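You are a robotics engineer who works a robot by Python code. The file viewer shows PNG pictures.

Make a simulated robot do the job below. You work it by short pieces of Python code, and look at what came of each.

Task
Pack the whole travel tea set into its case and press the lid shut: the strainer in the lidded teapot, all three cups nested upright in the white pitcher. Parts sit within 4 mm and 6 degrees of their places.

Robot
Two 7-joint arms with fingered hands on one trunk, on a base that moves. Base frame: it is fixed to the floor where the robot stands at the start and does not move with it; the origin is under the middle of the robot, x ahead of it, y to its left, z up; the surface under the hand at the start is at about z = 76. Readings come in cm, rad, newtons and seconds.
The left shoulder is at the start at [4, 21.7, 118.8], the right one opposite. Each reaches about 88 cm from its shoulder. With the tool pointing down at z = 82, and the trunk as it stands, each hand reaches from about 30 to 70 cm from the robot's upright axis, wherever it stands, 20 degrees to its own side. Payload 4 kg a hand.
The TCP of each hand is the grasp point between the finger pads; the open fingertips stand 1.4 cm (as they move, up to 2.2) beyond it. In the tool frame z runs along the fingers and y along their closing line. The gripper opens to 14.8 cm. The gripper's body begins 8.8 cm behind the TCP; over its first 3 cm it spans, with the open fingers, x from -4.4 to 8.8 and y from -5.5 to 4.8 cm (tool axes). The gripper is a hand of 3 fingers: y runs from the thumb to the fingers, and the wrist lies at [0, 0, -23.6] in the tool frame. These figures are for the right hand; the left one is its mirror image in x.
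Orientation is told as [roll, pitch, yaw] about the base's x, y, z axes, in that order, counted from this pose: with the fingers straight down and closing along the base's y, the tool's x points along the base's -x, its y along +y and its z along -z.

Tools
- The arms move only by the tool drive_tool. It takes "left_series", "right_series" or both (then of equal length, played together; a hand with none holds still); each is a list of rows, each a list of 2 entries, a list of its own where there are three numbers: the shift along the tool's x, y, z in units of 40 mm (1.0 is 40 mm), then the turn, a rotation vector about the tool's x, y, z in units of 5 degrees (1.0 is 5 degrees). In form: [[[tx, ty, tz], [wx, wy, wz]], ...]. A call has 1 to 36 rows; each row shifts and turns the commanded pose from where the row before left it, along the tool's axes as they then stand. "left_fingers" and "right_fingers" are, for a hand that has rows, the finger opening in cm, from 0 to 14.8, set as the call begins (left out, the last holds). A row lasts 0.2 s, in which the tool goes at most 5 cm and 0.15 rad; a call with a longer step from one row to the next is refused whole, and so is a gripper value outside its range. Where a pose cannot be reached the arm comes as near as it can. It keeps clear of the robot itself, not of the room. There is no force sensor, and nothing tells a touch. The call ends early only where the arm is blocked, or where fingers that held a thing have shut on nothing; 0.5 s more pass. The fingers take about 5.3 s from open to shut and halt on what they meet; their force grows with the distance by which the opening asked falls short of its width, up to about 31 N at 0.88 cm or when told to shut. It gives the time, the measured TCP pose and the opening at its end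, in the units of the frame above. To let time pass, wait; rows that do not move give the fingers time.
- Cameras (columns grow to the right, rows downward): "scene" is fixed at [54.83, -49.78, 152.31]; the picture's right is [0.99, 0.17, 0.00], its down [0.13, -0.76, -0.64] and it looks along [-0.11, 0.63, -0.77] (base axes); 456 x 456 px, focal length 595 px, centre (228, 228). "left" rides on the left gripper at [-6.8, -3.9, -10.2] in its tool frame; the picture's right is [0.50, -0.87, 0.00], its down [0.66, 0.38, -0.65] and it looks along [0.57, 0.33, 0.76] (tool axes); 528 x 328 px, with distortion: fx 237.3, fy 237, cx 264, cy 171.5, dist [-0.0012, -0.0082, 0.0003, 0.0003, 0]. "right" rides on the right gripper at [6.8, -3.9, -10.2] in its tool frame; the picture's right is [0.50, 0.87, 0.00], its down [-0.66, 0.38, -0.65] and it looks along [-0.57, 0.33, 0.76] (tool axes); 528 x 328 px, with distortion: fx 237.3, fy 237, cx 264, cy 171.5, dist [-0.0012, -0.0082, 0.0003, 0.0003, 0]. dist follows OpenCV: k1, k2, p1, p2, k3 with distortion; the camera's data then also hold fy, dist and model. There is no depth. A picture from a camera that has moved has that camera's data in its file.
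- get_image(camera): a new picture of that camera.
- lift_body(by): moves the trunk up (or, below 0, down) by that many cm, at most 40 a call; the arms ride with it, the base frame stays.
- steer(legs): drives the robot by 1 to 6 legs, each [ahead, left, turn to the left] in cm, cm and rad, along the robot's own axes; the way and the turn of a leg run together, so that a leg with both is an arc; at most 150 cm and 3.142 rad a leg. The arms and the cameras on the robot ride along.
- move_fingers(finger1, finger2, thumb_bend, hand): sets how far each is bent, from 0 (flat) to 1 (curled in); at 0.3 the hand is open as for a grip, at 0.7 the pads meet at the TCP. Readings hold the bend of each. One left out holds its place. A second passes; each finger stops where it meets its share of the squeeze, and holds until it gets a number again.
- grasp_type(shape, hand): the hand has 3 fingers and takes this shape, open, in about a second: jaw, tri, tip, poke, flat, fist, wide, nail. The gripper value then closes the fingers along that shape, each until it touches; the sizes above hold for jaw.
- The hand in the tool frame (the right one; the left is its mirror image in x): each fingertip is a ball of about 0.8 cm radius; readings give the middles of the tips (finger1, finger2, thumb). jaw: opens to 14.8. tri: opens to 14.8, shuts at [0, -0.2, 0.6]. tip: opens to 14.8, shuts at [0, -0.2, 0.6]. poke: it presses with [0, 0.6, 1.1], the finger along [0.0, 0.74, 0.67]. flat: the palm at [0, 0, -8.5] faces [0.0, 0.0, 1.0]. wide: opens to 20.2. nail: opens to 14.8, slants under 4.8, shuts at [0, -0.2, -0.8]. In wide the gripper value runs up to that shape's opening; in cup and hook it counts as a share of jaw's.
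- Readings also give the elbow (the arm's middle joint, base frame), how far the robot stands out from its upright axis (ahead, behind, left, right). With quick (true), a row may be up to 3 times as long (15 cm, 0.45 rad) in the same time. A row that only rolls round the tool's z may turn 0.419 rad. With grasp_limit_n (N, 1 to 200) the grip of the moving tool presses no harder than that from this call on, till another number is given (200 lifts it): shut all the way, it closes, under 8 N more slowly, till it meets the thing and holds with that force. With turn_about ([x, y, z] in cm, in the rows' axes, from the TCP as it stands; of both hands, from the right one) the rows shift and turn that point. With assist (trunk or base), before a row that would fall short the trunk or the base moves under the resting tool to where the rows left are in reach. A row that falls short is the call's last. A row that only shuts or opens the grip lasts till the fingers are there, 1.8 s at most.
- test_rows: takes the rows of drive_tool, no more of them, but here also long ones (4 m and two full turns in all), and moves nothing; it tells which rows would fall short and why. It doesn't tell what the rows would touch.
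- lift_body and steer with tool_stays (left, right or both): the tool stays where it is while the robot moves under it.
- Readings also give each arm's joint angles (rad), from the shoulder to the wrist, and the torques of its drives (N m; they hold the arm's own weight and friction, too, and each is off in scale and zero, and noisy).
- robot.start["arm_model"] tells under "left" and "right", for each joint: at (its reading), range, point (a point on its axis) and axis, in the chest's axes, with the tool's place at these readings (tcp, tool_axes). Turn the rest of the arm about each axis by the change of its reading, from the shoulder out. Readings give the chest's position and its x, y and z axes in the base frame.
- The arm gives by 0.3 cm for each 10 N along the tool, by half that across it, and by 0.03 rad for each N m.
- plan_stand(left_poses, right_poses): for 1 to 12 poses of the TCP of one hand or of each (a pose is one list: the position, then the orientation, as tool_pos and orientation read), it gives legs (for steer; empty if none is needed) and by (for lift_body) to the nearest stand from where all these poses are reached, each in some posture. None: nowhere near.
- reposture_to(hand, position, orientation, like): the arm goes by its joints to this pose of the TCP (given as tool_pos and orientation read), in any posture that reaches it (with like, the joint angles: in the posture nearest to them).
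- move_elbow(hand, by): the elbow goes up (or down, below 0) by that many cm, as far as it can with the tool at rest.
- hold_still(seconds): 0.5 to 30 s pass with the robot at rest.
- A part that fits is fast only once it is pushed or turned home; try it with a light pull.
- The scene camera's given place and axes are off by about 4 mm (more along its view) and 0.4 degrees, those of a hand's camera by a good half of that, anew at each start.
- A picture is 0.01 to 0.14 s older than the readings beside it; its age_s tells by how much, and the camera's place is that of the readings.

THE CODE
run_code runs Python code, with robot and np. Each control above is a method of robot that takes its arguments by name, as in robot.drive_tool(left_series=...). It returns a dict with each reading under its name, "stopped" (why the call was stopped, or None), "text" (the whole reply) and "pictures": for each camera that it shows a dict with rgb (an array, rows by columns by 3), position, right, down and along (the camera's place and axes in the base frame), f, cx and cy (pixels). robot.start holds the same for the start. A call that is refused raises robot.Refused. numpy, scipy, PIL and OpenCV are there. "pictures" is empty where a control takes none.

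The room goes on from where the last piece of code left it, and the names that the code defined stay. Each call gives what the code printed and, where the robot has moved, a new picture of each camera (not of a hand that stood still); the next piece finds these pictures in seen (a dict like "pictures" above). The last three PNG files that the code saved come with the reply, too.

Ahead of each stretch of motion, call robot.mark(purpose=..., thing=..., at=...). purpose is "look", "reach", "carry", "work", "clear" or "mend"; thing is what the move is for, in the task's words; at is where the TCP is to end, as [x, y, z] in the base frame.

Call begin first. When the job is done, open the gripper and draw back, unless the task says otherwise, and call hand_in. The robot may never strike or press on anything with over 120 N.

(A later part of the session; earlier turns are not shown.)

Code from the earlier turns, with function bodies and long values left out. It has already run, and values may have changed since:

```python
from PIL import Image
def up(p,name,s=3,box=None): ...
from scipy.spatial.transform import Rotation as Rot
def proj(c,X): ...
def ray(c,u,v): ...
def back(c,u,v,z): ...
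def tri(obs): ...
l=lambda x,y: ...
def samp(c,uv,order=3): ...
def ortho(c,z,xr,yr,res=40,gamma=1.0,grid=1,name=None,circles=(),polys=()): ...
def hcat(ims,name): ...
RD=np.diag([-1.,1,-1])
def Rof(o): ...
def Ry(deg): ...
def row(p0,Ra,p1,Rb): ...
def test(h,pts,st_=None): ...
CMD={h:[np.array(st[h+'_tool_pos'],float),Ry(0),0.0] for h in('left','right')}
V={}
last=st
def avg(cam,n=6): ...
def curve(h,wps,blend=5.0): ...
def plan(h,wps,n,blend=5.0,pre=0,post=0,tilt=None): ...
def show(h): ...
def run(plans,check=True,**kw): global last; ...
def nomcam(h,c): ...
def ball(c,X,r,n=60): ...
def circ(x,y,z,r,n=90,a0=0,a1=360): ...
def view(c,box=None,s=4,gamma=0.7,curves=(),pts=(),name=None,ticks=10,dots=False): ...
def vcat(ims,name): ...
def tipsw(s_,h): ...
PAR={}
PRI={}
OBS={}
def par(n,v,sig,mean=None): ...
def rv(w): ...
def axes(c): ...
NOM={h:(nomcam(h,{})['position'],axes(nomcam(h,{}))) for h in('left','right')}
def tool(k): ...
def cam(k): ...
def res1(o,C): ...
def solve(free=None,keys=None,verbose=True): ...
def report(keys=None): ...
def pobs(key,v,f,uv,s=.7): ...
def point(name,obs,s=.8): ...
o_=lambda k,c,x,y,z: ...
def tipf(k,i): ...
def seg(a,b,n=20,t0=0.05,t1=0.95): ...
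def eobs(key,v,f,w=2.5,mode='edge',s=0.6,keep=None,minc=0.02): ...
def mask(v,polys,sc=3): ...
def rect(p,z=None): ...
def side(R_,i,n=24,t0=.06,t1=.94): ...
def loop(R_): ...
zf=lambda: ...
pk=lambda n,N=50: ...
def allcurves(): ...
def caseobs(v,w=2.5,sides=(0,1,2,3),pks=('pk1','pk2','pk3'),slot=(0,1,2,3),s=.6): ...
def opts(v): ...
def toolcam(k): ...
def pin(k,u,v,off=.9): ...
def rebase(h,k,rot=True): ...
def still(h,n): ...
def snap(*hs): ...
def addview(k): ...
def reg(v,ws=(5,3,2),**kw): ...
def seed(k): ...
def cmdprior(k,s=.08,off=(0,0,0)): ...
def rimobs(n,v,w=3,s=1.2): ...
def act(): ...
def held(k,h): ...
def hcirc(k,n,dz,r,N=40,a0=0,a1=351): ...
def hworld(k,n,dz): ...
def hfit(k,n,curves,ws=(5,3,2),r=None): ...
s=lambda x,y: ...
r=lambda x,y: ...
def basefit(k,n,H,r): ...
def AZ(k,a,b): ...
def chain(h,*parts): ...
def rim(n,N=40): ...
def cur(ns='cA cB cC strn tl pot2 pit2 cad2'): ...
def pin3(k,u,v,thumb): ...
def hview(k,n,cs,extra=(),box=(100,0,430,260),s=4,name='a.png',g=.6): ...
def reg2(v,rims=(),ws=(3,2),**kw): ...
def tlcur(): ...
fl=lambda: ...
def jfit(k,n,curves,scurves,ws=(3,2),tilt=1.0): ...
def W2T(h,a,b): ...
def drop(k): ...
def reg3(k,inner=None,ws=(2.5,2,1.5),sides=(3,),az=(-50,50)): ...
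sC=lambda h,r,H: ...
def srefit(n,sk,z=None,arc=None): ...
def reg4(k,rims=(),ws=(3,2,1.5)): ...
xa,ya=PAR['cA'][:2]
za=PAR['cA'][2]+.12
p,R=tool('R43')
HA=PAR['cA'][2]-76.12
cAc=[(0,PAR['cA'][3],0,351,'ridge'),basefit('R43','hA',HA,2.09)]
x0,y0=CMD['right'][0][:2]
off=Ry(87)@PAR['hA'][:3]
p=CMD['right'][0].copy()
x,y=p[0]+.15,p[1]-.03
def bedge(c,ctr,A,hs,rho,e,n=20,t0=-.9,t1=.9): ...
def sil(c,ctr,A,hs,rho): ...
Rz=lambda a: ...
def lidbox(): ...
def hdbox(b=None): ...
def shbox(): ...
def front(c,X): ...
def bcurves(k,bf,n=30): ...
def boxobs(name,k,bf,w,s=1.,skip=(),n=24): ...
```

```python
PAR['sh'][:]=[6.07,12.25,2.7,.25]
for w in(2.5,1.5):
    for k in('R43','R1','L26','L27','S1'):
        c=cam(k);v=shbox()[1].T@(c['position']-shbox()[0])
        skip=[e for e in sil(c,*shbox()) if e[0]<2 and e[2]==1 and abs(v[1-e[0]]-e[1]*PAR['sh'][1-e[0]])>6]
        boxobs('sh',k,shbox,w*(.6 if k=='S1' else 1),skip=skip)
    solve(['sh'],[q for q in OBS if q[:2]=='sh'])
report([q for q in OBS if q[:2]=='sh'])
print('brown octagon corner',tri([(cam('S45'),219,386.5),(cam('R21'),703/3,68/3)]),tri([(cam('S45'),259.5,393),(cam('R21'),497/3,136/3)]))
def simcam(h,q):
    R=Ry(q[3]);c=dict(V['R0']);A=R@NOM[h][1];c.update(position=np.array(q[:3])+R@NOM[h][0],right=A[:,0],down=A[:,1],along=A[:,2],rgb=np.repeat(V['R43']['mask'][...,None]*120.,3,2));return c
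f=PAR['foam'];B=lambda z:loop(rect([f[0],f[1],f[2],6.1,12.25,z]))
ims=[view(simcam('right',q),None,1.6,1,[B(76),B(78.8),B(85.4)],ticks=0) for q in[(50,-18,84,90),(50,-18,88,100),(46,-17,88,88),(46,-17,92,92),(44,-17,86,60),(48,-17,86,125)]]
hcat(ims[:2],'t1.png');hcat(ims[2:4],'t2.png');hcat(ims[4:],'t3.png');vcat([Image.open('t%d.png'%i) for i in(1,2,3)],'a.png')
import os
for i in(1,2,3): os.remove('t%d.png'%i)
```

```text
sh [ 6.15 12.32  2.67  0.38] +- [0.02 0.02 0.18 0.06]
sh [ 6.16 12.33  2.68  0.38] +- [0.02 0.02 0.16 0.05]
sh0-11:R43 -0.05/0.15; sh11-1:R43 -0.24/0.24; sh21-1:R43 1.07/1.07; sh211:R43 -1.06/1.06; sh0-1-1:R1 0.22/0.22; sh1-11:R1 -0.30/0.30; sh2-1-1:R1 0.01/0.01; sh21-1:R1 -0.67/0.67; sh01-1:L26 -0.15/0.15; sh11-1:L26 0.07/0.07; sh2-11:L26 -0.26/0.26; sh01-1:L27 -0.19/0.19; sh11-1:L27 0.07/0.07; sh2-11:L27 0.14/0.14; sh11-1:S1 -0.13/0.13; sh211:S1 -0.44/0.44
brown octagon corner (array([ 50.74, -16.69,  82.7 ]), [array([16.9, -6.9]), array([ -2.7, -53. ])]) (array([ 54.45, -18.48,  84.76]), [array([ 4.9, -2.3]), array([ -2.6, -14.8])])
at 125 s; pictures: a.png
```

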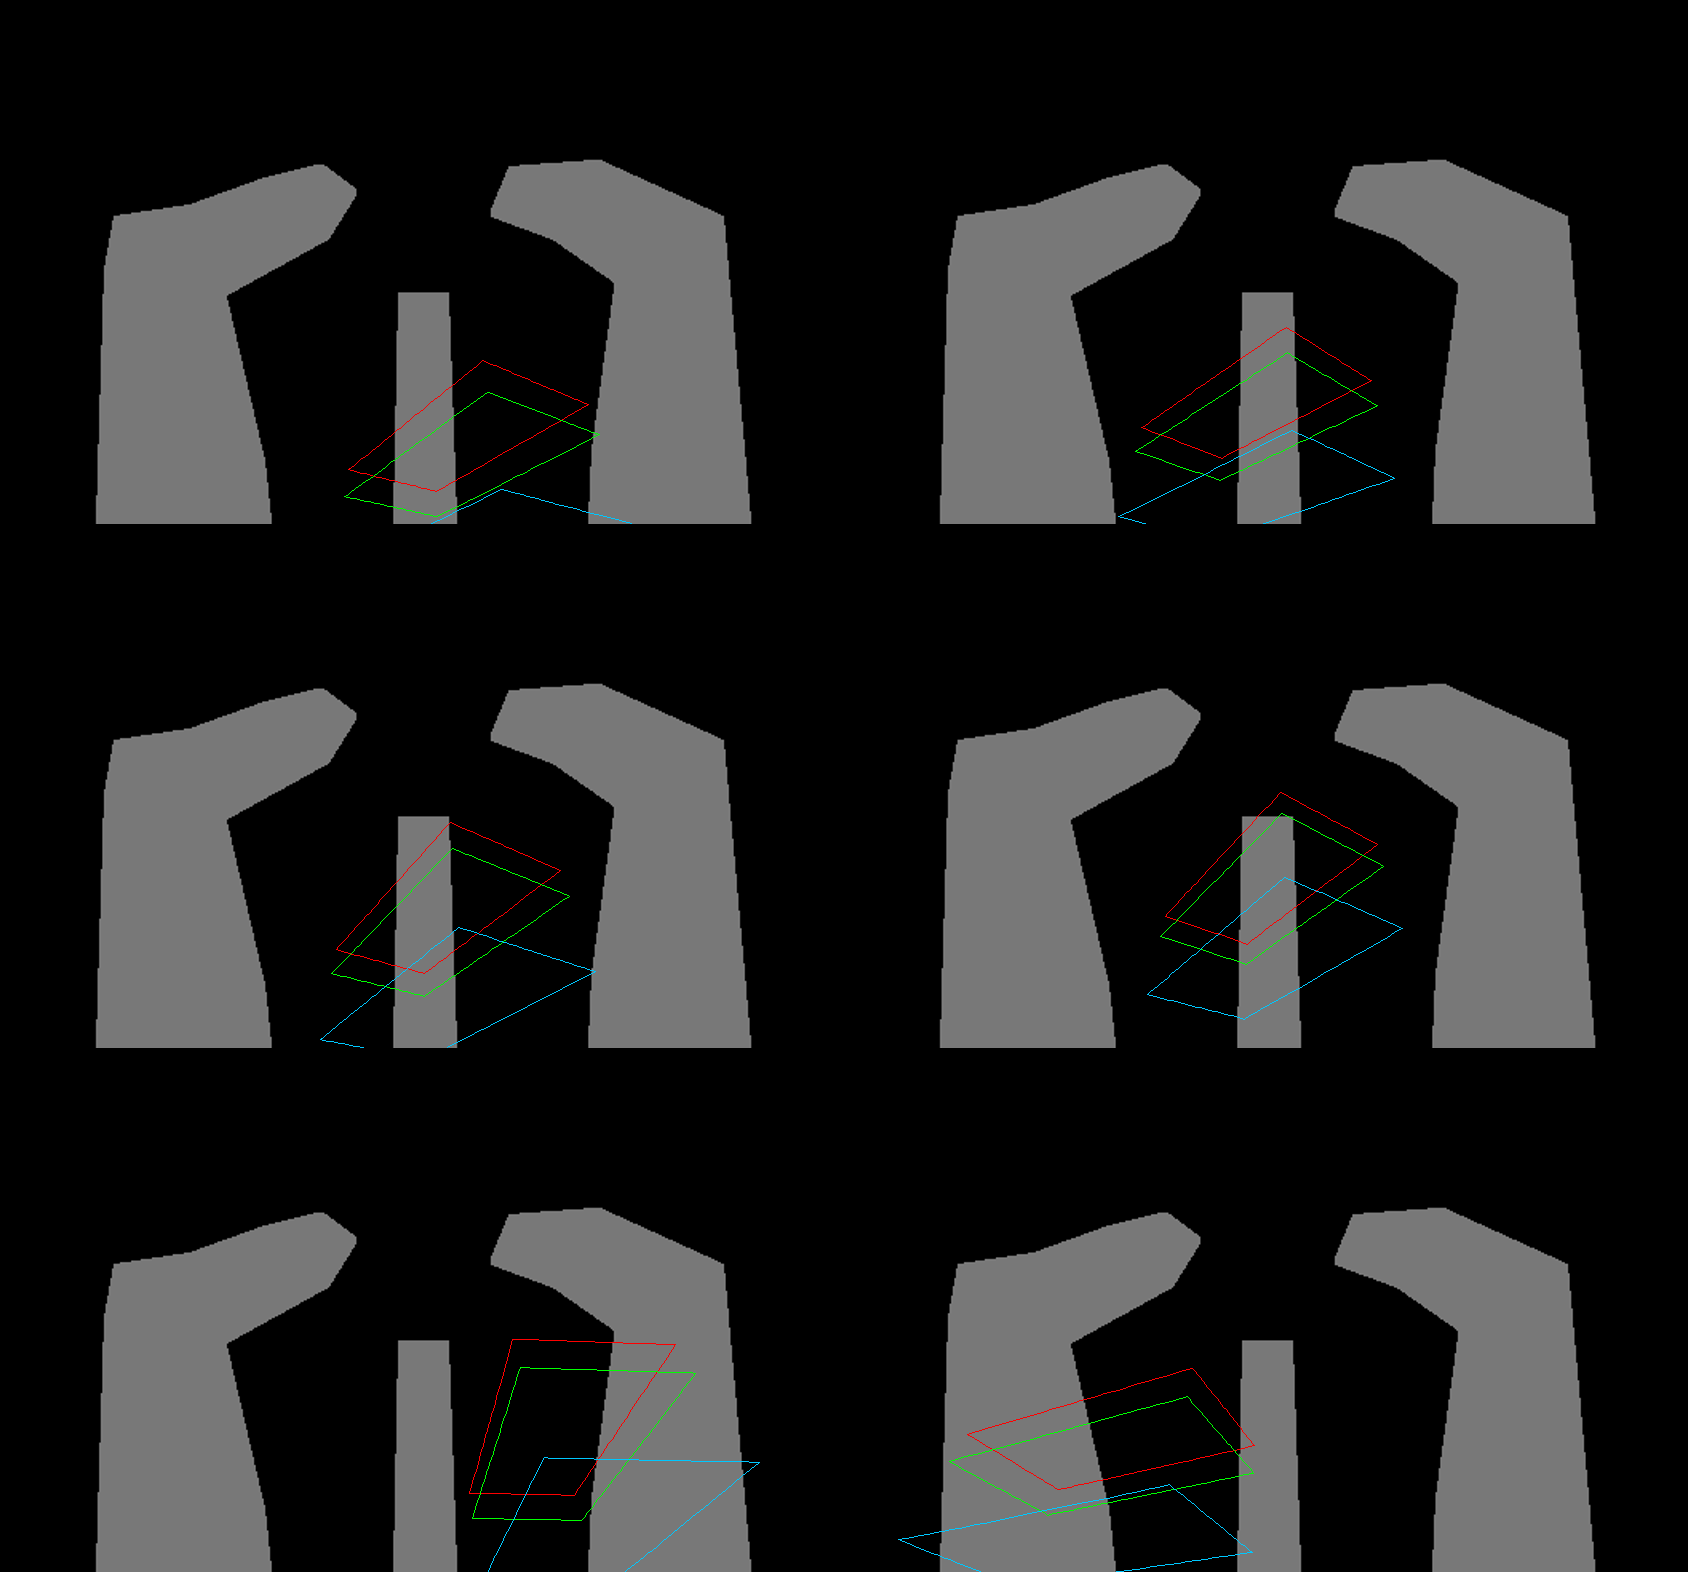

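```python
X=tri([(cam('S45'),231,438.5),(cam('R0'),161,37)]);print(X);assert X[0][2]<82
p=CMD['right'][0].copy()
robot.mark(purpose='clear',thing='smallest cup',at=list(map(float,p)))
run({'right':still('right',1)},check=False,right_fingers=5.7)
snap('right');seed('R47');V['R47']['mask']=V['R39']['mask'];reg4('R47')
PAR['hA'][:]=[.2,.05,.9,0,0];PRI['hA']=(PAR['hA'].copy(),np.array([.5,.5,1,.3,.3]));hfit('R47','hA',cAc[:1],(3,3,2));c2=hworld('R47','hA',0);print(c2);drop('R47')
par('cA2',[*c2,1.93],[.2,.2,.2,.01])
hview('R47','hA',cAc[:1],[],(190,50,350,210),6,'b.png')
assert c2[2]<83.0
rebase('left','L37')
robot.mark(purpose='reach',thing='case lid',at=[64.27,5.73,85.68])
run({'right':plan('right',[(p[0],p[1],89,87),(42,-5,89,90),(49,-16.3,86,92)],17,[2.5,5]),'left':plan('left',[(64.27,5.73,90,89.5),(64.27,5.73,85.7,89.5)],10,2.5,pre=7)},left_fingers=4.4)
snap('left','right');seed('L48');seed('R48')
view(cam('L48'),None,3,.6,[bcurves('L48',lidbox,60),bcurves('L48',hdbox,90),loop(rect(PAR['foam']))],name='a.png',ticks=20,dots=True)
hcat([view(cam('S48'),(70,155,205,325),6,.6,cur('tl2 pit2 cC2 cB2 cA2 cad2')[2:],dots=True),view(cam('R48'),(190,190,390,328),5,.6,[bcurves('R48',shbox,60)]+cur('tl2 cA2 cad2')[::],dots=True)],'c.png')
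```

```text
(array([ 51.03, -22.27,  77.56]), [array([-0.4,  0.2]), array([0.1, 0.5])])
right cmd [33.3   6.03 83.6 ] 87.0 read [33.18, 6.06, 83.47] [ 0.29  0.   86.63] w 5.72 [[3.05, 1.85, 0.57], [-3.09, 1.83, 0.62], [-0.05, -3.61, 0.54]] q [1.443, 0.04, -1.831, 1.957, -2.288, 1.646, 1.52] tq [17.68, -1.6, 7.1, 1.97, -0.07, 0.04, 0.01]
t 126.0 stopped None chest [0.53, 0.09, 118.64]
views 47
R47 tool [33.35  6.09 83.57] [ 0.31  0.09 86.7 ]
foam0:R47 -0.01/0.09; cad2:R47 0.01/0.29
hA0:R47 -0.01/0.33
R47 hA [0.16 0.16 0.78 0.04 0.03]
[33.17414259  5.93337041 82.79082998]
rebase left [-0.32  0.04 -0.12] [ 0.15  0.32 -0.08]
right cmd [ 49.  -16.3  86. ] 92.0 read [48.78, -16.21, 85.8] [ 0.17 -0.23 92.02] w 5.73 [[3.05, 1.85, 0.57], [-3.25, 1.83, 0.57], [-0.05, -3.61, 0.54]] q [1.595, 0.592, -1.901, 1.782, -2.053, 1.492, 0.73] tq [18.27, -0.75, 7.76, 0.44, -0.04, 0.02, -0.03]
left cmd [64.27  5.73 85.7 ] 89.5 read [64.04, 5.57, 85.67] [-0.11 -0.29 89.32] w 4.55 [[-2.59, 1.46, 0.62], [2.55, 1.51, 0.54], [0.04, -3.03, 0.67]] q [1.353, 0.042, -1.351, 0.721, -2.471, 1.866, 0.056] tq [21.92, -0.73, 4.33, 1.49, 0.17, 0.09, 0.03]
t 130.7 stopped None chest [0.6, -0.05, 118.58]
views 48
at 131 s; pictures: scene, right, left, b.png, a.png, c.png
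```

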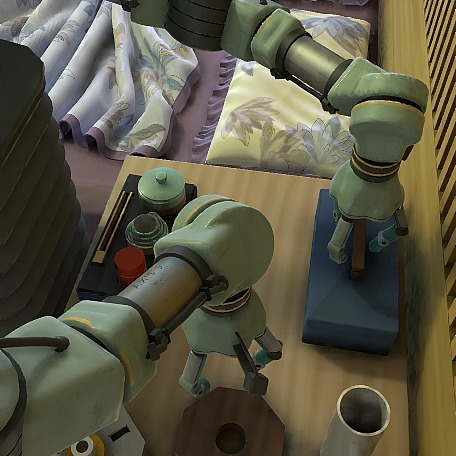

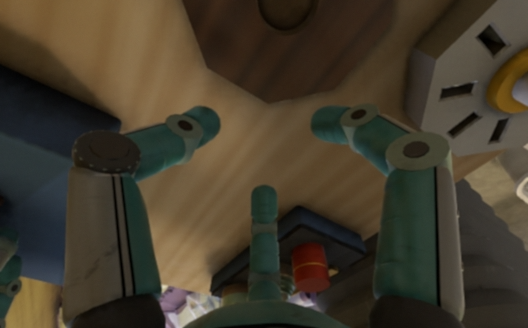

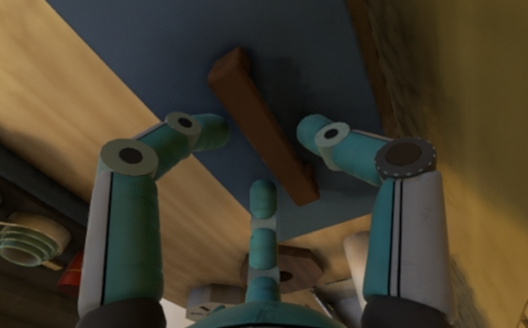

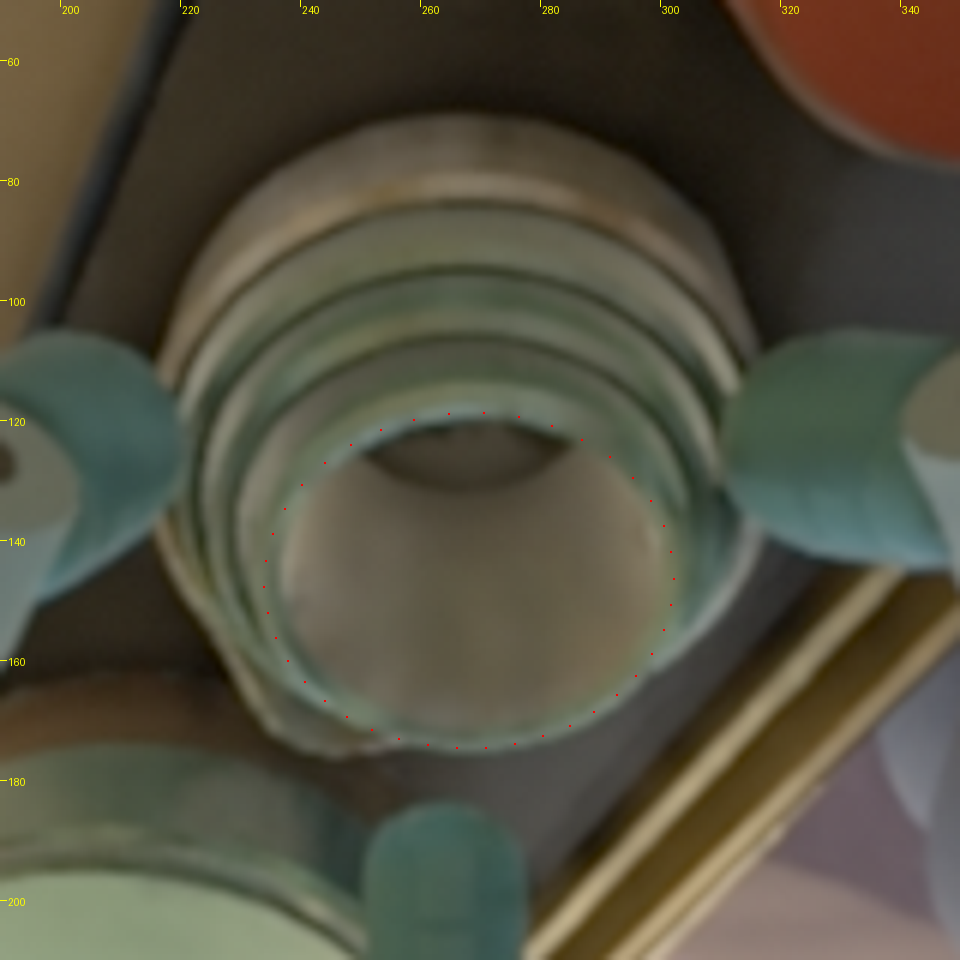

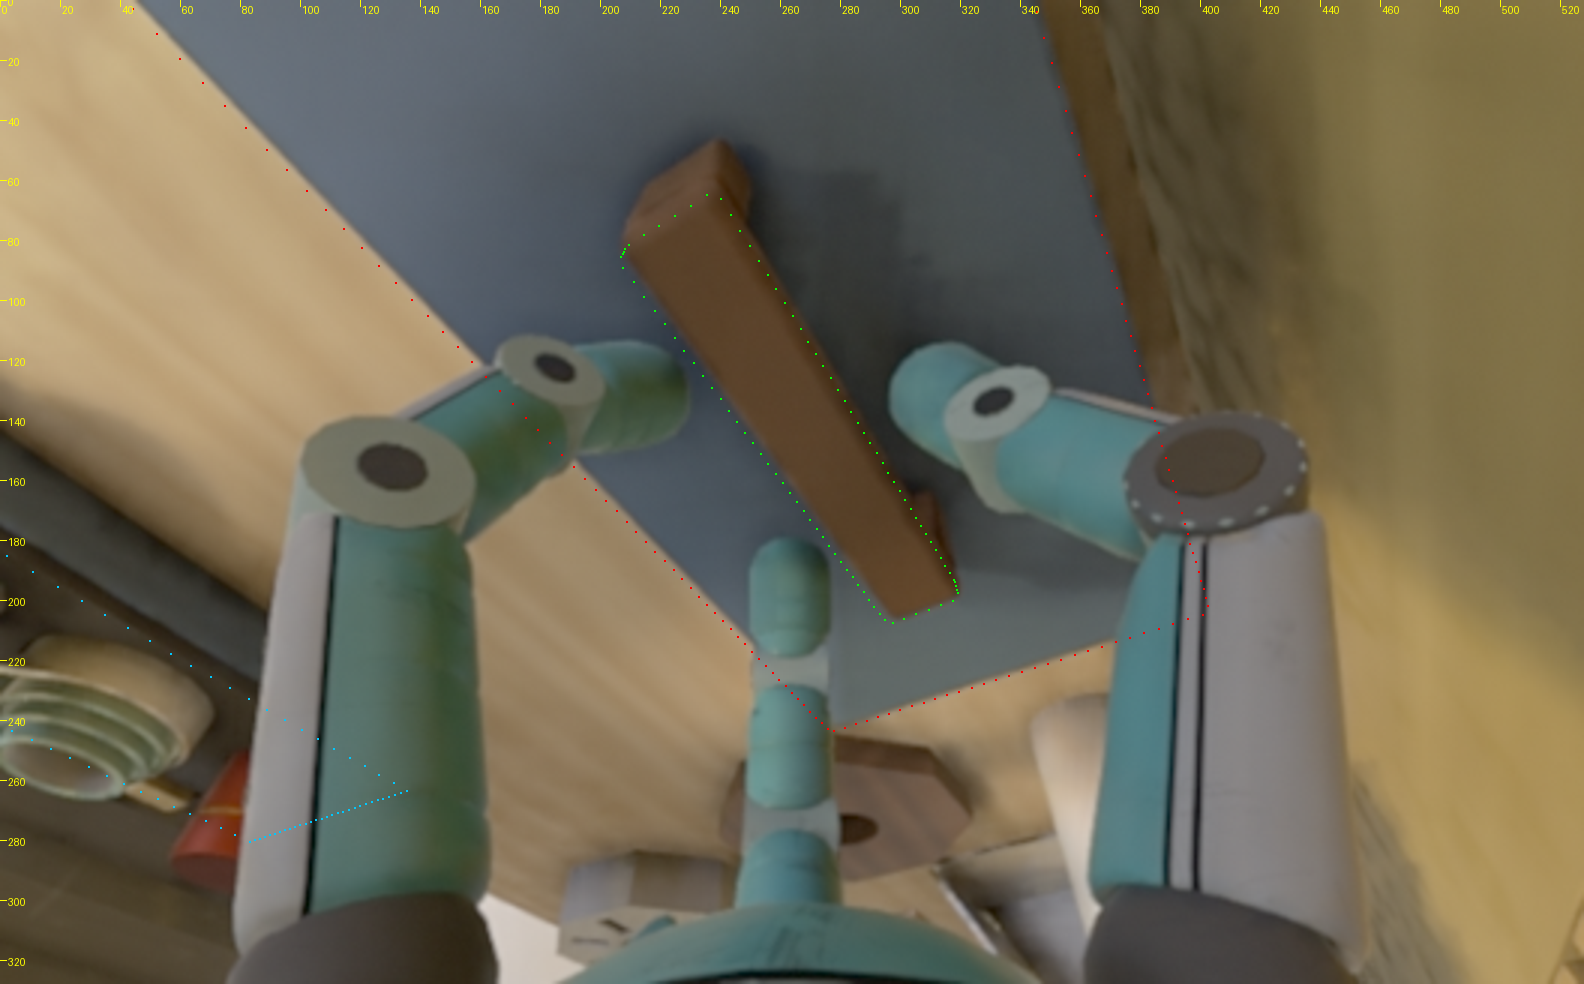

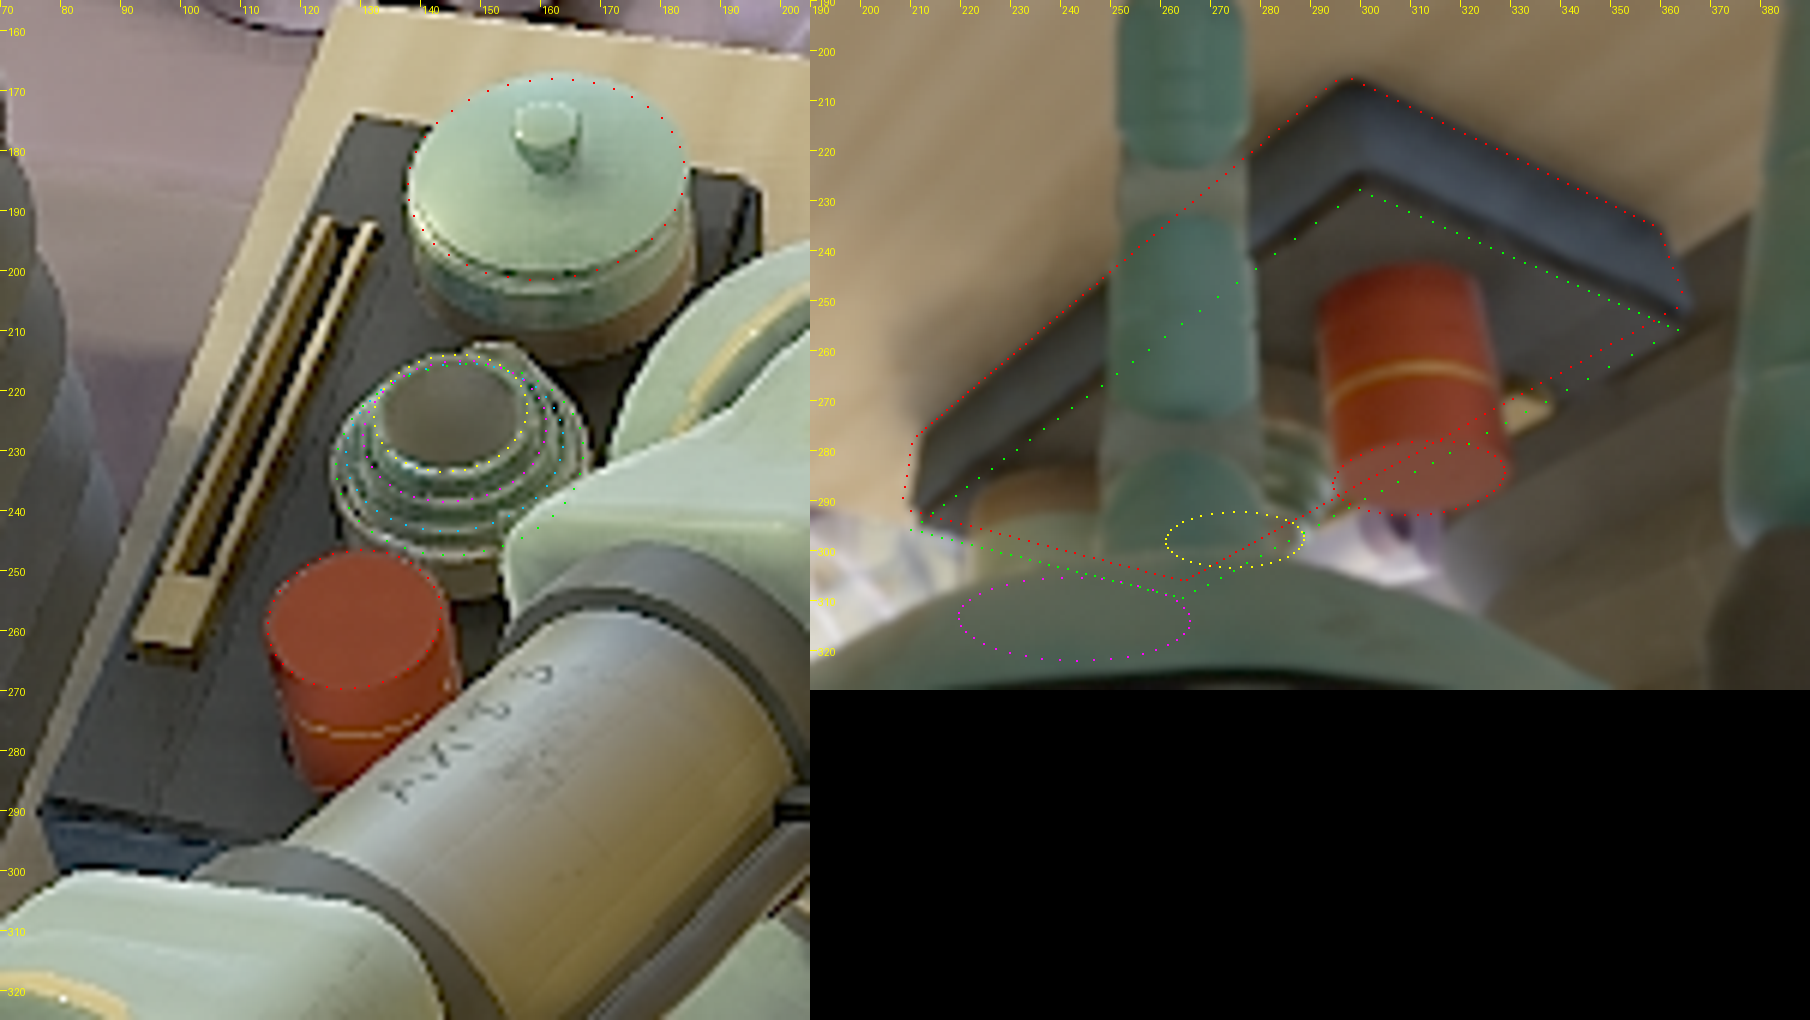

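```python
mask('L48',[[(230,984),(290,500),(320,420),(410,410),(510,335),(660,338),(692,400),(660,445),(580,460),(475,540),(500,984)],[(1080,984),(1090,860),(1135,570),(980,510),(885,410),(930,338),(1050,375),(1280,410),(1330,520),(1365,984)],[(730,984),(748,540),(830,540),(845,984)]])
V['R48']['mask']=V['R43']['mask'].copy();V['R48']['mask'][298:]=True
PAR['v_L48'][0]-=.12
for w in(4,3,2):
    boxobs('lid','L48',lidbox,w,n=36);boxobs('hd','L48',hdbox,w*.8,n=60,skip=[(0,1,-1),(2,-1,1)])
    for n in('cA2','cB2','pit2'): rimobs(n,'L48',1.5)
    solve(['v_L48'],[q for q in OBS if q.endswith(':L48')],False)
print(tool('L48')[0])
for q in('hd01-1:L37','hd0-1-1:R21','hd0-1-1:R0'): OBS.pop(q,None)
solve(['lp','ls','hd','tab','v_L37','v_R21','v_R37','v_L48'],[q for q in OBS if q[:2] in('li','hd','sh') or q[-3:] in('L37','R21','R37','L48')])
report([q for q in OBS if q.endswith(':L48')])
p,R=tool('L48');b=hdbox();print(p,np.degrees(Rot.from_matrix(R@RD).as_euler('xyz')).round(2),'bar in tool',R.T@(b[0]-p),b[0])
for w in(2.5,1.5):
    caseobs('R48',w*1.3,sides=(0,3),slot=(),pks=());eobs('cad2:R48','R48',lambda c:rim('cad2',24),w,s=1.);boxobs('sh','R48',shbox,w,skip=[(0,1,1),(1,-1,1)]);boxobs('lid','R48',lidbox,w*1.5,s=1.5)
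    solve(['v_R48'],[q for q in OBS if q.endswith(':R48')],False)
report([q for q in OBS if q.endswith(':R48')]);print(tool('R48')[0])
view(cam('L48'),(150,30,400,250),5,.6,[bcurves('L48',lidbox,60),bcurves('L48',hdbox,90)],name='a.png',ticks=20,dots=True);
```

```text
[64.17104469  5.76308465 85.81001896]
lp [64.89  5.73 -0.5 ] +- [0.01 0.03 0.08]
ls [ 6.14 12.22  6.64  0.21] +- [0.02 0.04 0.05 0.08]
hd [0.88 4.82 2.93 0.63] +- [0.01 0.03 0.05 0.06]
tab [75.97] +- [0.02]
v_L37 [-0.0934  0.2214  0.1089  0.0002 -0.0003  0.0009] +- [0.028 0.057 0.051 0.002 0.002 0.002]
v_R21 [-0.1662 -0.005   0.0322  0.0018  0.0005  0.0002] +- [0.034 0.033 0.06  0.002 0.003 0.002]
v_R37 [-0.36    0.0528  0.0662  0.0019 -0.0025  0.0002] +- [0.033 0.028 0.052 0.002 0.003 0.002]
v_L48 [-0.0433  0.257   0.0036 -0.0004  0.     -0.0032] +- [0.02  0.054 0.031 0.002 0.001 0.002]
lid0-11:L48 -0.06/0.06; lid1-11:L48 -0.02/0.02; lid111:L48 0.03/0.18; hd0-11:L48 0.21/0.21; hd1-11:L48 0.10/0.20; hd11-1:L48 0.08/0.13; hd21-1:L48 0.58/0.58; cA2:L48 0.12/0.14; cB2:L48 0.20/0.24; pit2:L48 -0.17/0.29
[64.17180243  5.76112486 85.81000467] [-0.09 -0.21 89.36] bar in tool [ 0.02484115 -0.7175071   0.59089137] [64.88991487  5.7303727  85.2201276 ]
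foam0:R48 0.17/0.18; foam3:R48 -0.02/0.05; cad2:R48 0.01/0.19; sh0-1-1:R48 0.01/0.09; sh11-1:R48 -0.10/0.10; sh2-1-1:R48 -0.10/0.29; sh211:R48 -0.76/0.76; lid0-1-1:R48 0.14/0.15; lid011:R48 -0.21/0.21
[ 49.05894935 -16.14233413  86.05231073]
at 131 s; pictures: a.png
```

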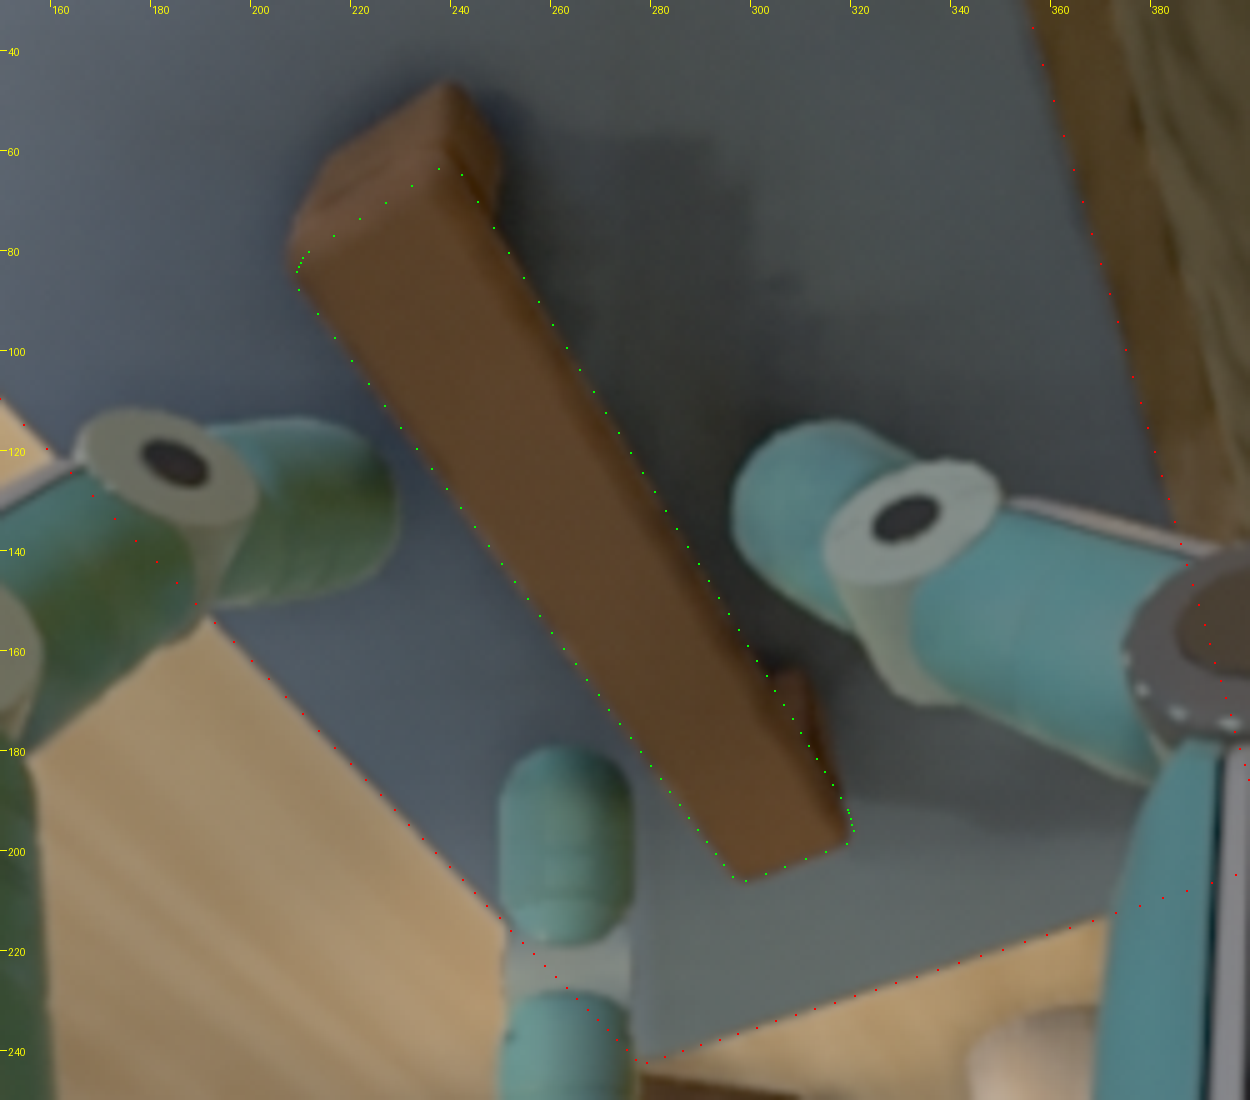

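```python
rebase('left','L48')
p=CMD['left'][0].copy()
run({'left':plan('left',[(p[0]+.08,p[1]-.02,p[2]-.13,89.5)],1,post=6)},left_fingers=0,grasp_limit_n=26)
snap('left');seed('L49')
p,R=tool('L48');b=lidbox();RL0=R.T@b[1]
par('hl',[*(R.T@(hdbox()[0]-p)),0,0,0],[.5,.5,.5,3,3,3])
def hlid(k):
    p,R=tool(k);q=PAR['hl'];A=R@rv(np.radians(q[3:]))@RL0;s_=PAR['ls'];h=PAR['hd']
    return p+R@q[:3]-A[:,2]*(s_[2]/2+h[2]-h[3]/2),A,np.array([s_[0],s_[1],s_[2]/2]),s_[3]
view(cam('L49'),None,3,.6,[bcurves('L49',lambda:hlid('L49'),60),bcurves('L49',lambda:hdbox(hlid('L49')),90)],name='a.png',ticks=20,dots=True)
view(cam('S49'),(295,180,415,360),5.5,.6,[bcurves('S49',lidbox),bcurves('S49',hdbox,60)],dots=True,name='b.png');
```

```text
rebase left [-0.1   0.03  0.11] [ 0.21 -0.09 -0.14]
left cmd [64.25  5.74 85.68] 89.5 read [64.25, 5.51, 85.59] [-0.17 -0.29 89.32] w 2.37 [[-0.61, 0.64, 0.11], [0.47, 0.54, 0.25], [0.01, -2.18, 0.49]] q [1.353, 0.038, -1.351, 0.709, -2.47, 1.861, 0.051] tq [21.73, 0.08, 4.27, 1.76, 0.05, -0.06, 0.11]
t 132.7 stopped None chest [0.62, -0.05, 118.58]
views 49
at 133 s; pictures: scene, left, a.png, b.png
```

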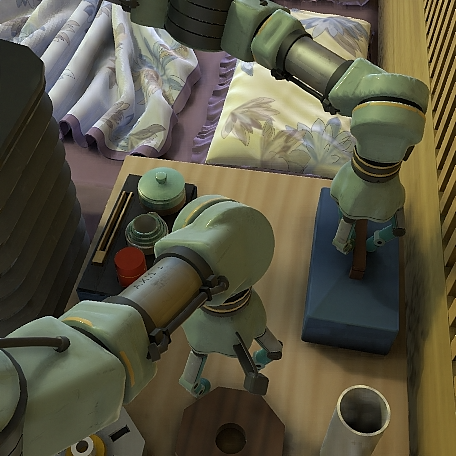

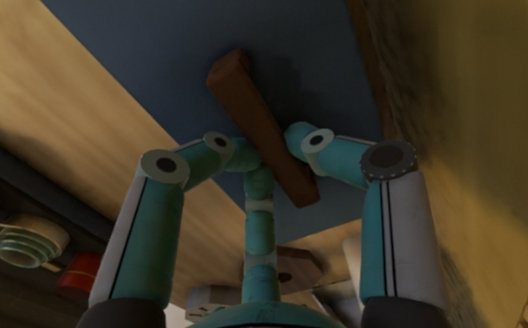

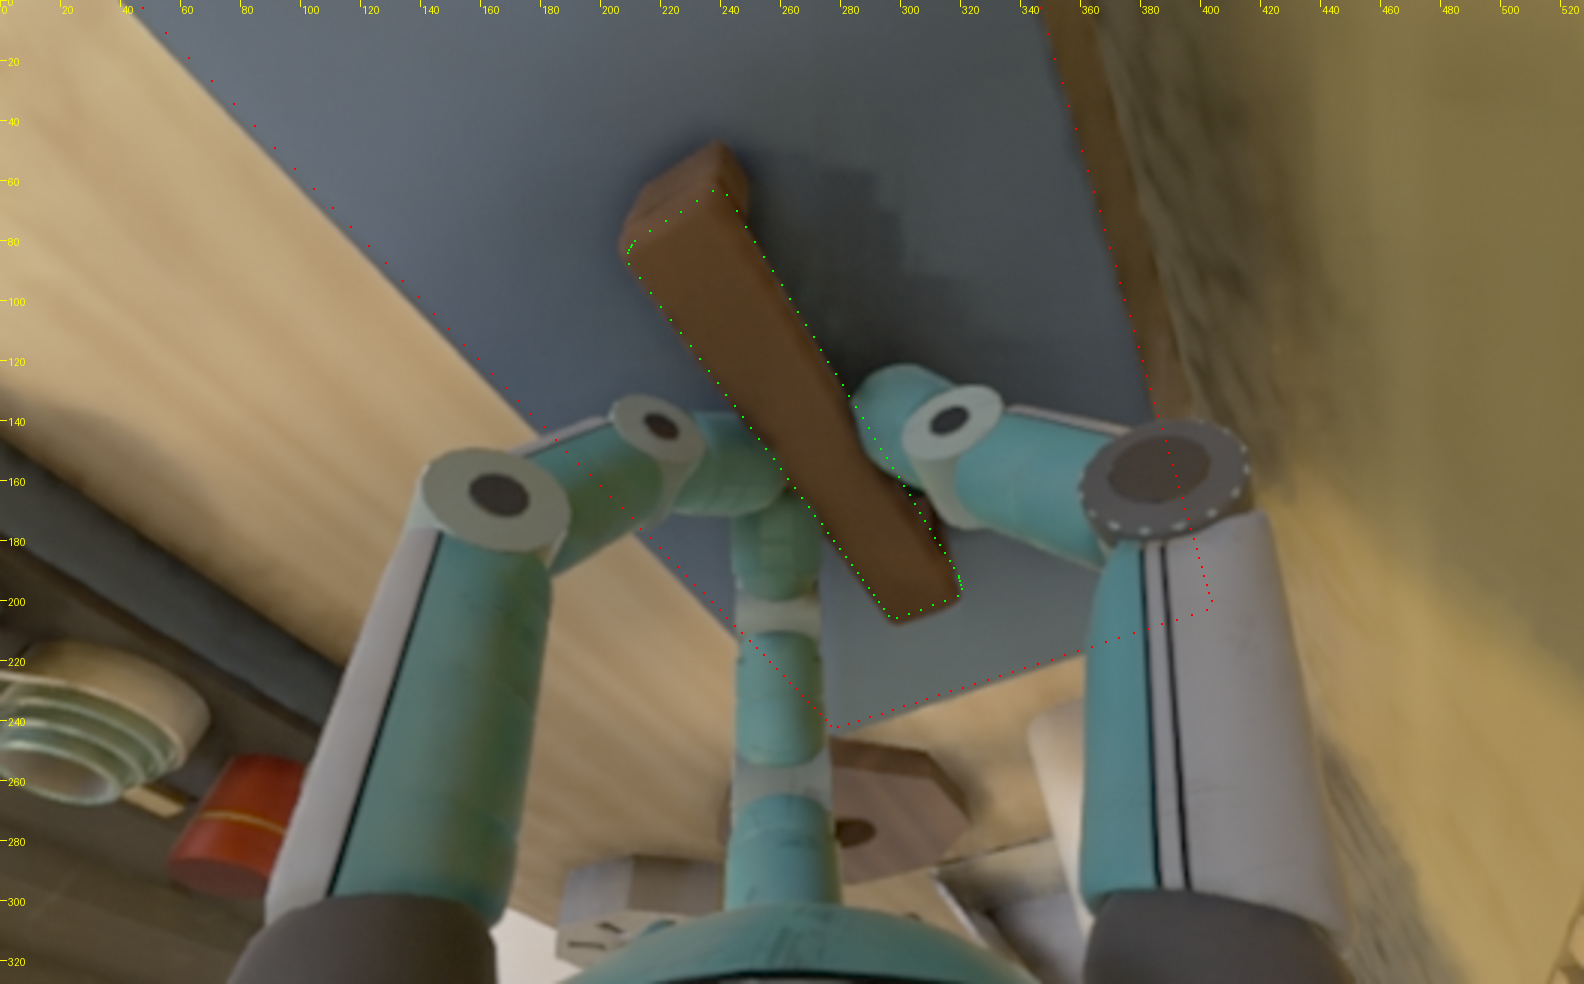

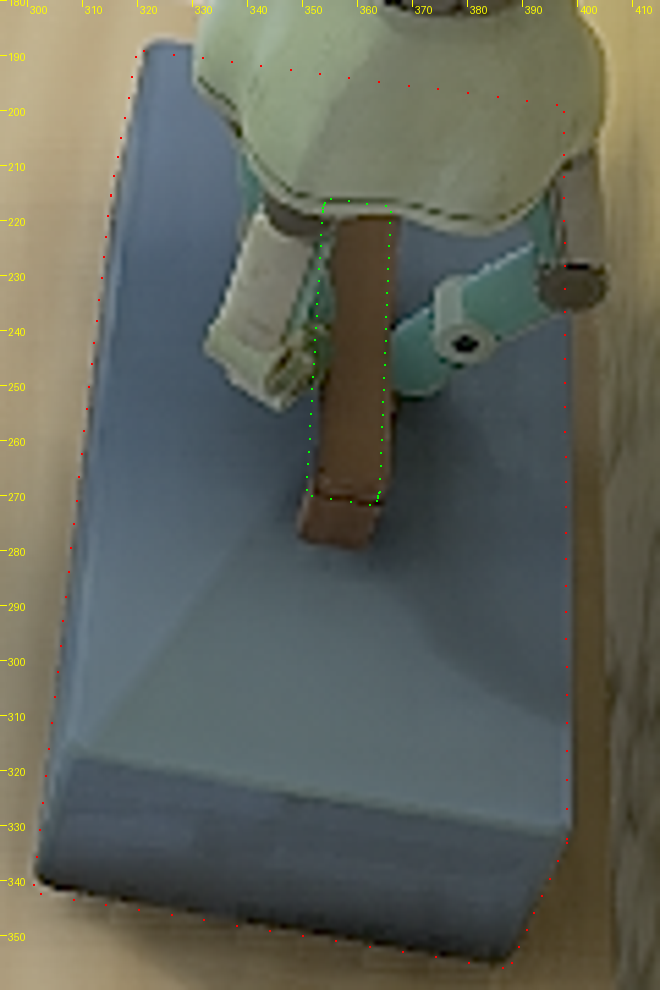

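```python
gh=[[(255,984),(410,510),(440,455),(520,445),(615,395),(745,405),(800,490),(830,560),(845,984)],[(1080,984),(1085,570),(940,530),(850,430),(880,362),(1000,385),(1230,425),(1275,520),(1345,984)]]
def hmask(k): mask(k,gh); V[k]['mask'][172:230,187:241]=False
def lfit(k,ws=(4,3,2),others=(),free_view=False,verbose=True):
    hmask(k);drop(k);keys=[]
    for w in ws:
        for q in [q for q in OBS if q.startswith('H')]: del OBS[q]
        boxobs('Hl',k,lambda:hlid(k),w,n=36);boxobs('Hh',k,lambda:hdbox(hlid(k)),w*.8,n=60,skip=[(0,1,-1),(2,-1,1)])
        for o in others:
            boxobs('Hl',o,lambda:hlid(k),w*(.55 if o[0]=='S' else .9),s=.7)
            if o[0]=='S': boxobs('Hh',o,lambda:hdbox(hlid(k)),w*.5,n=40)
        keys=[q for q in OBS if q.startswith('H')];solve(['hl']+(['v_'+k] if free_view else []),keys,False)
    if verbose: report(keys)
    for q in keys: del OBS[q]
    b=hlid(k);print(k,'hl',PAR['hl'].round(2),'tool',tool(k)[0].round(2),'rim centre',(b[0]-b[1][:,2]*b[2][2]).round(2),'rpy',np.degrees(Rot.from_matrix(b[1]).as_euler('xyz')).round(2))
lfit('L49')
p=CMD['left'][0].copy()
robot.mark(purpose='carry',thing='case lid',at=[31.1,6.86,88.4])
run({'left':plan('left',[(p[0],p[1],p[2]+1.5,89.5)],4)})
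snap('left');seed('L50');lfit('L50')
view(cam('L50'),None,3,.6,[bcurves('L50',lambda:hlid('L50'),60),bcurves('L50',lambda:hdbox(hlid('L50')),90)],name='a.png',ticks=20,dots=True);
```

```text
Hl0-11:L49 0.04/0.05; Hl1-11:L49 -0.00/0.10; Hl111:L49 -0.01/0.07; Hh0-11:L49 0.00/0.20; Hh1-11:L49 0.03/0.05; Hh11-1:L49 0.03/0.07; Hh21-1:L49 0.67/0.67
L49 hl [-0.   -0.73  0.38 -1.23 -0.02  0.42] tool [64.25  5.74 85.68] rim centre [64.79  5.75 76.05] rpy [ 0.02  1.23 -0.76]
left cmd [64.25  5.74 87.18] 89.5 read [64.34, 5.58, 86.98] [ 0.   -0.29 89.32] w 2.38 [[-0.64, 0.62, 0.2], [0.47, 0.54, 0.25], [0.01, -2.18, 0.49]] q [1.375, 0.049, -1.358, 0.733, -2.463, 1.89, 0.051] tq [22.92, -0.62, 4.81, 1.7, 0.08, -0.01, 0.12]
t 134.1 stopped None chest [0.62, -0.06, 118.58]
views 50
Hl0-11:L50 0.08/0.11; Hl1-11:L50 0.00/0.10; Hl111:L50 0.00/0.08; Hh0-11:L50 0.04/0.15; Hh1-11:L50 -0.02/0.08; Hh11-1:L50 0.09/0.09; Hh21-1:L50 0.62/0.62
L50 hl [ 0.   -0.76  0.42 -3.4   0.71  0.89] tool [64.25  5.74 87.18] rim centre [64.46  5.62 77.53] rpy [-0.78  3.38 -1.33]
at 134 s; pictures: scene, left, a.png
```

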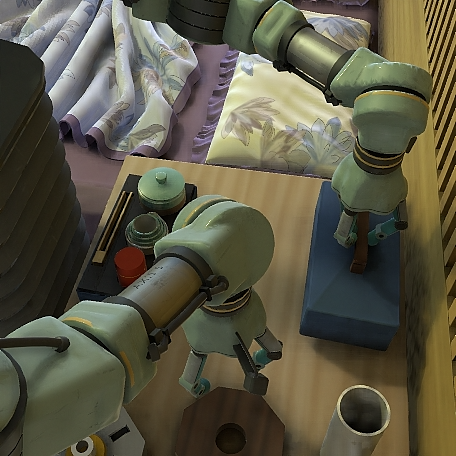

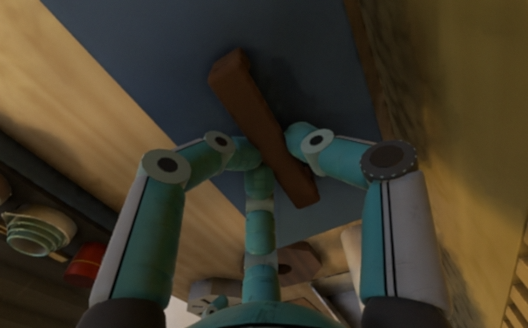

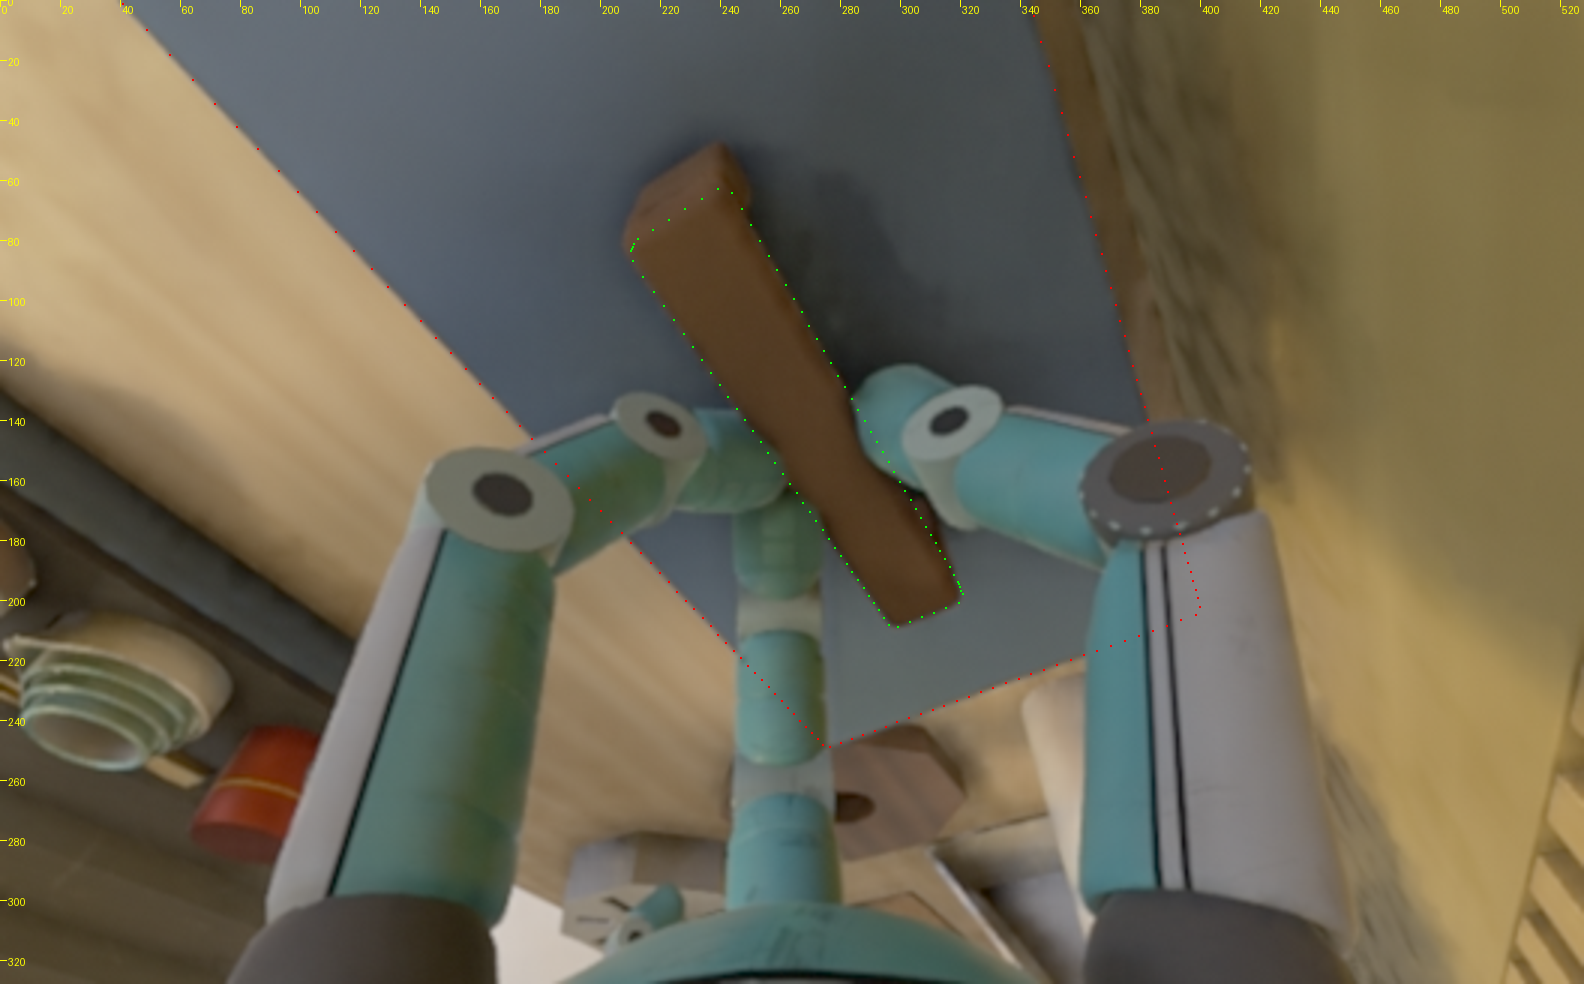

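```python
h0=PAR['hl'].copy();snap('left');seed('L51');lfit('L51',(2,1.5),verbose=False)
assert abs(PAR['hl'][2]-h0[2])<.05 and abs(PAR['hl'][3]-h0[3])<.7
def lidgoal(k,dx=0,dy=0,z=79.5):
    b=hlid(k);p,R=tool(k);f=PAR['foam'];D=Rz(f[2])@b[1].T;rimc=b[0]-b[1][:,2]*b[2][2]
    tp=np.array([f[0]+dx,f[1]+dy,z])-D@(rimc-p); Rc=D@CMD['left'][1]
    yaw=CMD['left'][2]+np.degrees(Rot.from_matrix(D).as_rotvec())[2]
    return CMD['left'][0]+tp-p,yaw,Rot.from_matrix(Rc@Ry(yaw).T).as_rotvec()
g,yaw,tl_=lidgoal('L51',.15,.5,86.2);print(g,yaw,np.degrees(tl_))
p=CMD['left'][0]
run({'left':plan('left',[(p[0]-1,p[1],90,89.5),(48,6.8,97.6,yaw),(g[0],g[1],97.6,yaw),(*g,yaw)],24,[2,6,1.6],tilt=tl_)})
snap('left','right');seed('L52');V['R52']['mask']=V['R48']['mask'];V['R52']['T0']=V['R48']['T0'];PAR['v_R52'][:]=PAR['v_R48']
lfit('L52')
H52=lambda:hlid('L52')
view(cam('L52'),None,3,.6,[bcurves('L52',H52,60),bcurves('L52',lambda:hdbox(H52()),90),loop(rect(PAR['foam']))],name='a.png',ticks=20,dots=True)
hcat([view(cam('S52'),(30,90,230,325),4.4,.6,[bcurves('S52',H52,60),loop(rect(PAR['foam']))],dots=True),view(cam('R52'),(190,190,390,328),5,.6,[bcurves('R52',shbox,60),bcurves('R52',H52,60)],dots=True)],'c.png')
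```

```text
views 51
L51 hl [ 0.   -0.76  0.41 -3.37  0.71  0.89] tool [64.25  5.74 87.18] rim centre [64.47  5.62 77.53] rpy [-0.78  3.35 -1.33]
[31.17648163  7.35065689 95.82236309] 88.20398249049107 [ 0.62723933 -3.38535992 -0.00039002]
left cmd [31.18  7.35 95.82] 88.2 read [31.36, 7.02, 95.77] [-3.15 -0.52 88.52] w 2.33 [[-0.83, 0.42, 0.15], [0.48, 0.47, 0.35], [-0.04, -2.3, 0.47]] q [1.388, 0.38, -1.339, 2.423, -2.473, 2.328, 1.126] tq [15.04, 0.67, 5.63, 0.51, 0.09, -0.1, 0.08]
t 140.1 stopped None chest [0.51, 0.01, 118.55]
views 52
Hl0-11:L52 0.25/0.25; Hl1-11:L52 -0.10/0.40; Hl111:L52 -0.12/0.49; Hh0-11:L52 -0.19/0.19; Hh1-11:L52 0.77/0.83; Hh11-1:L52 1.04/1.06; Hh21-1:L52 0.33/0.33
L52 hl [-0.14 -0.83  0.27 -2.43  0.12  1.69] tool [31.18  7.35 95.82] rim centre [32.13  7.51 86.35] rpy [ 0.24 -0.64 -2.99]
at 140 s; pictures: scene, left, a.png, c.png
```

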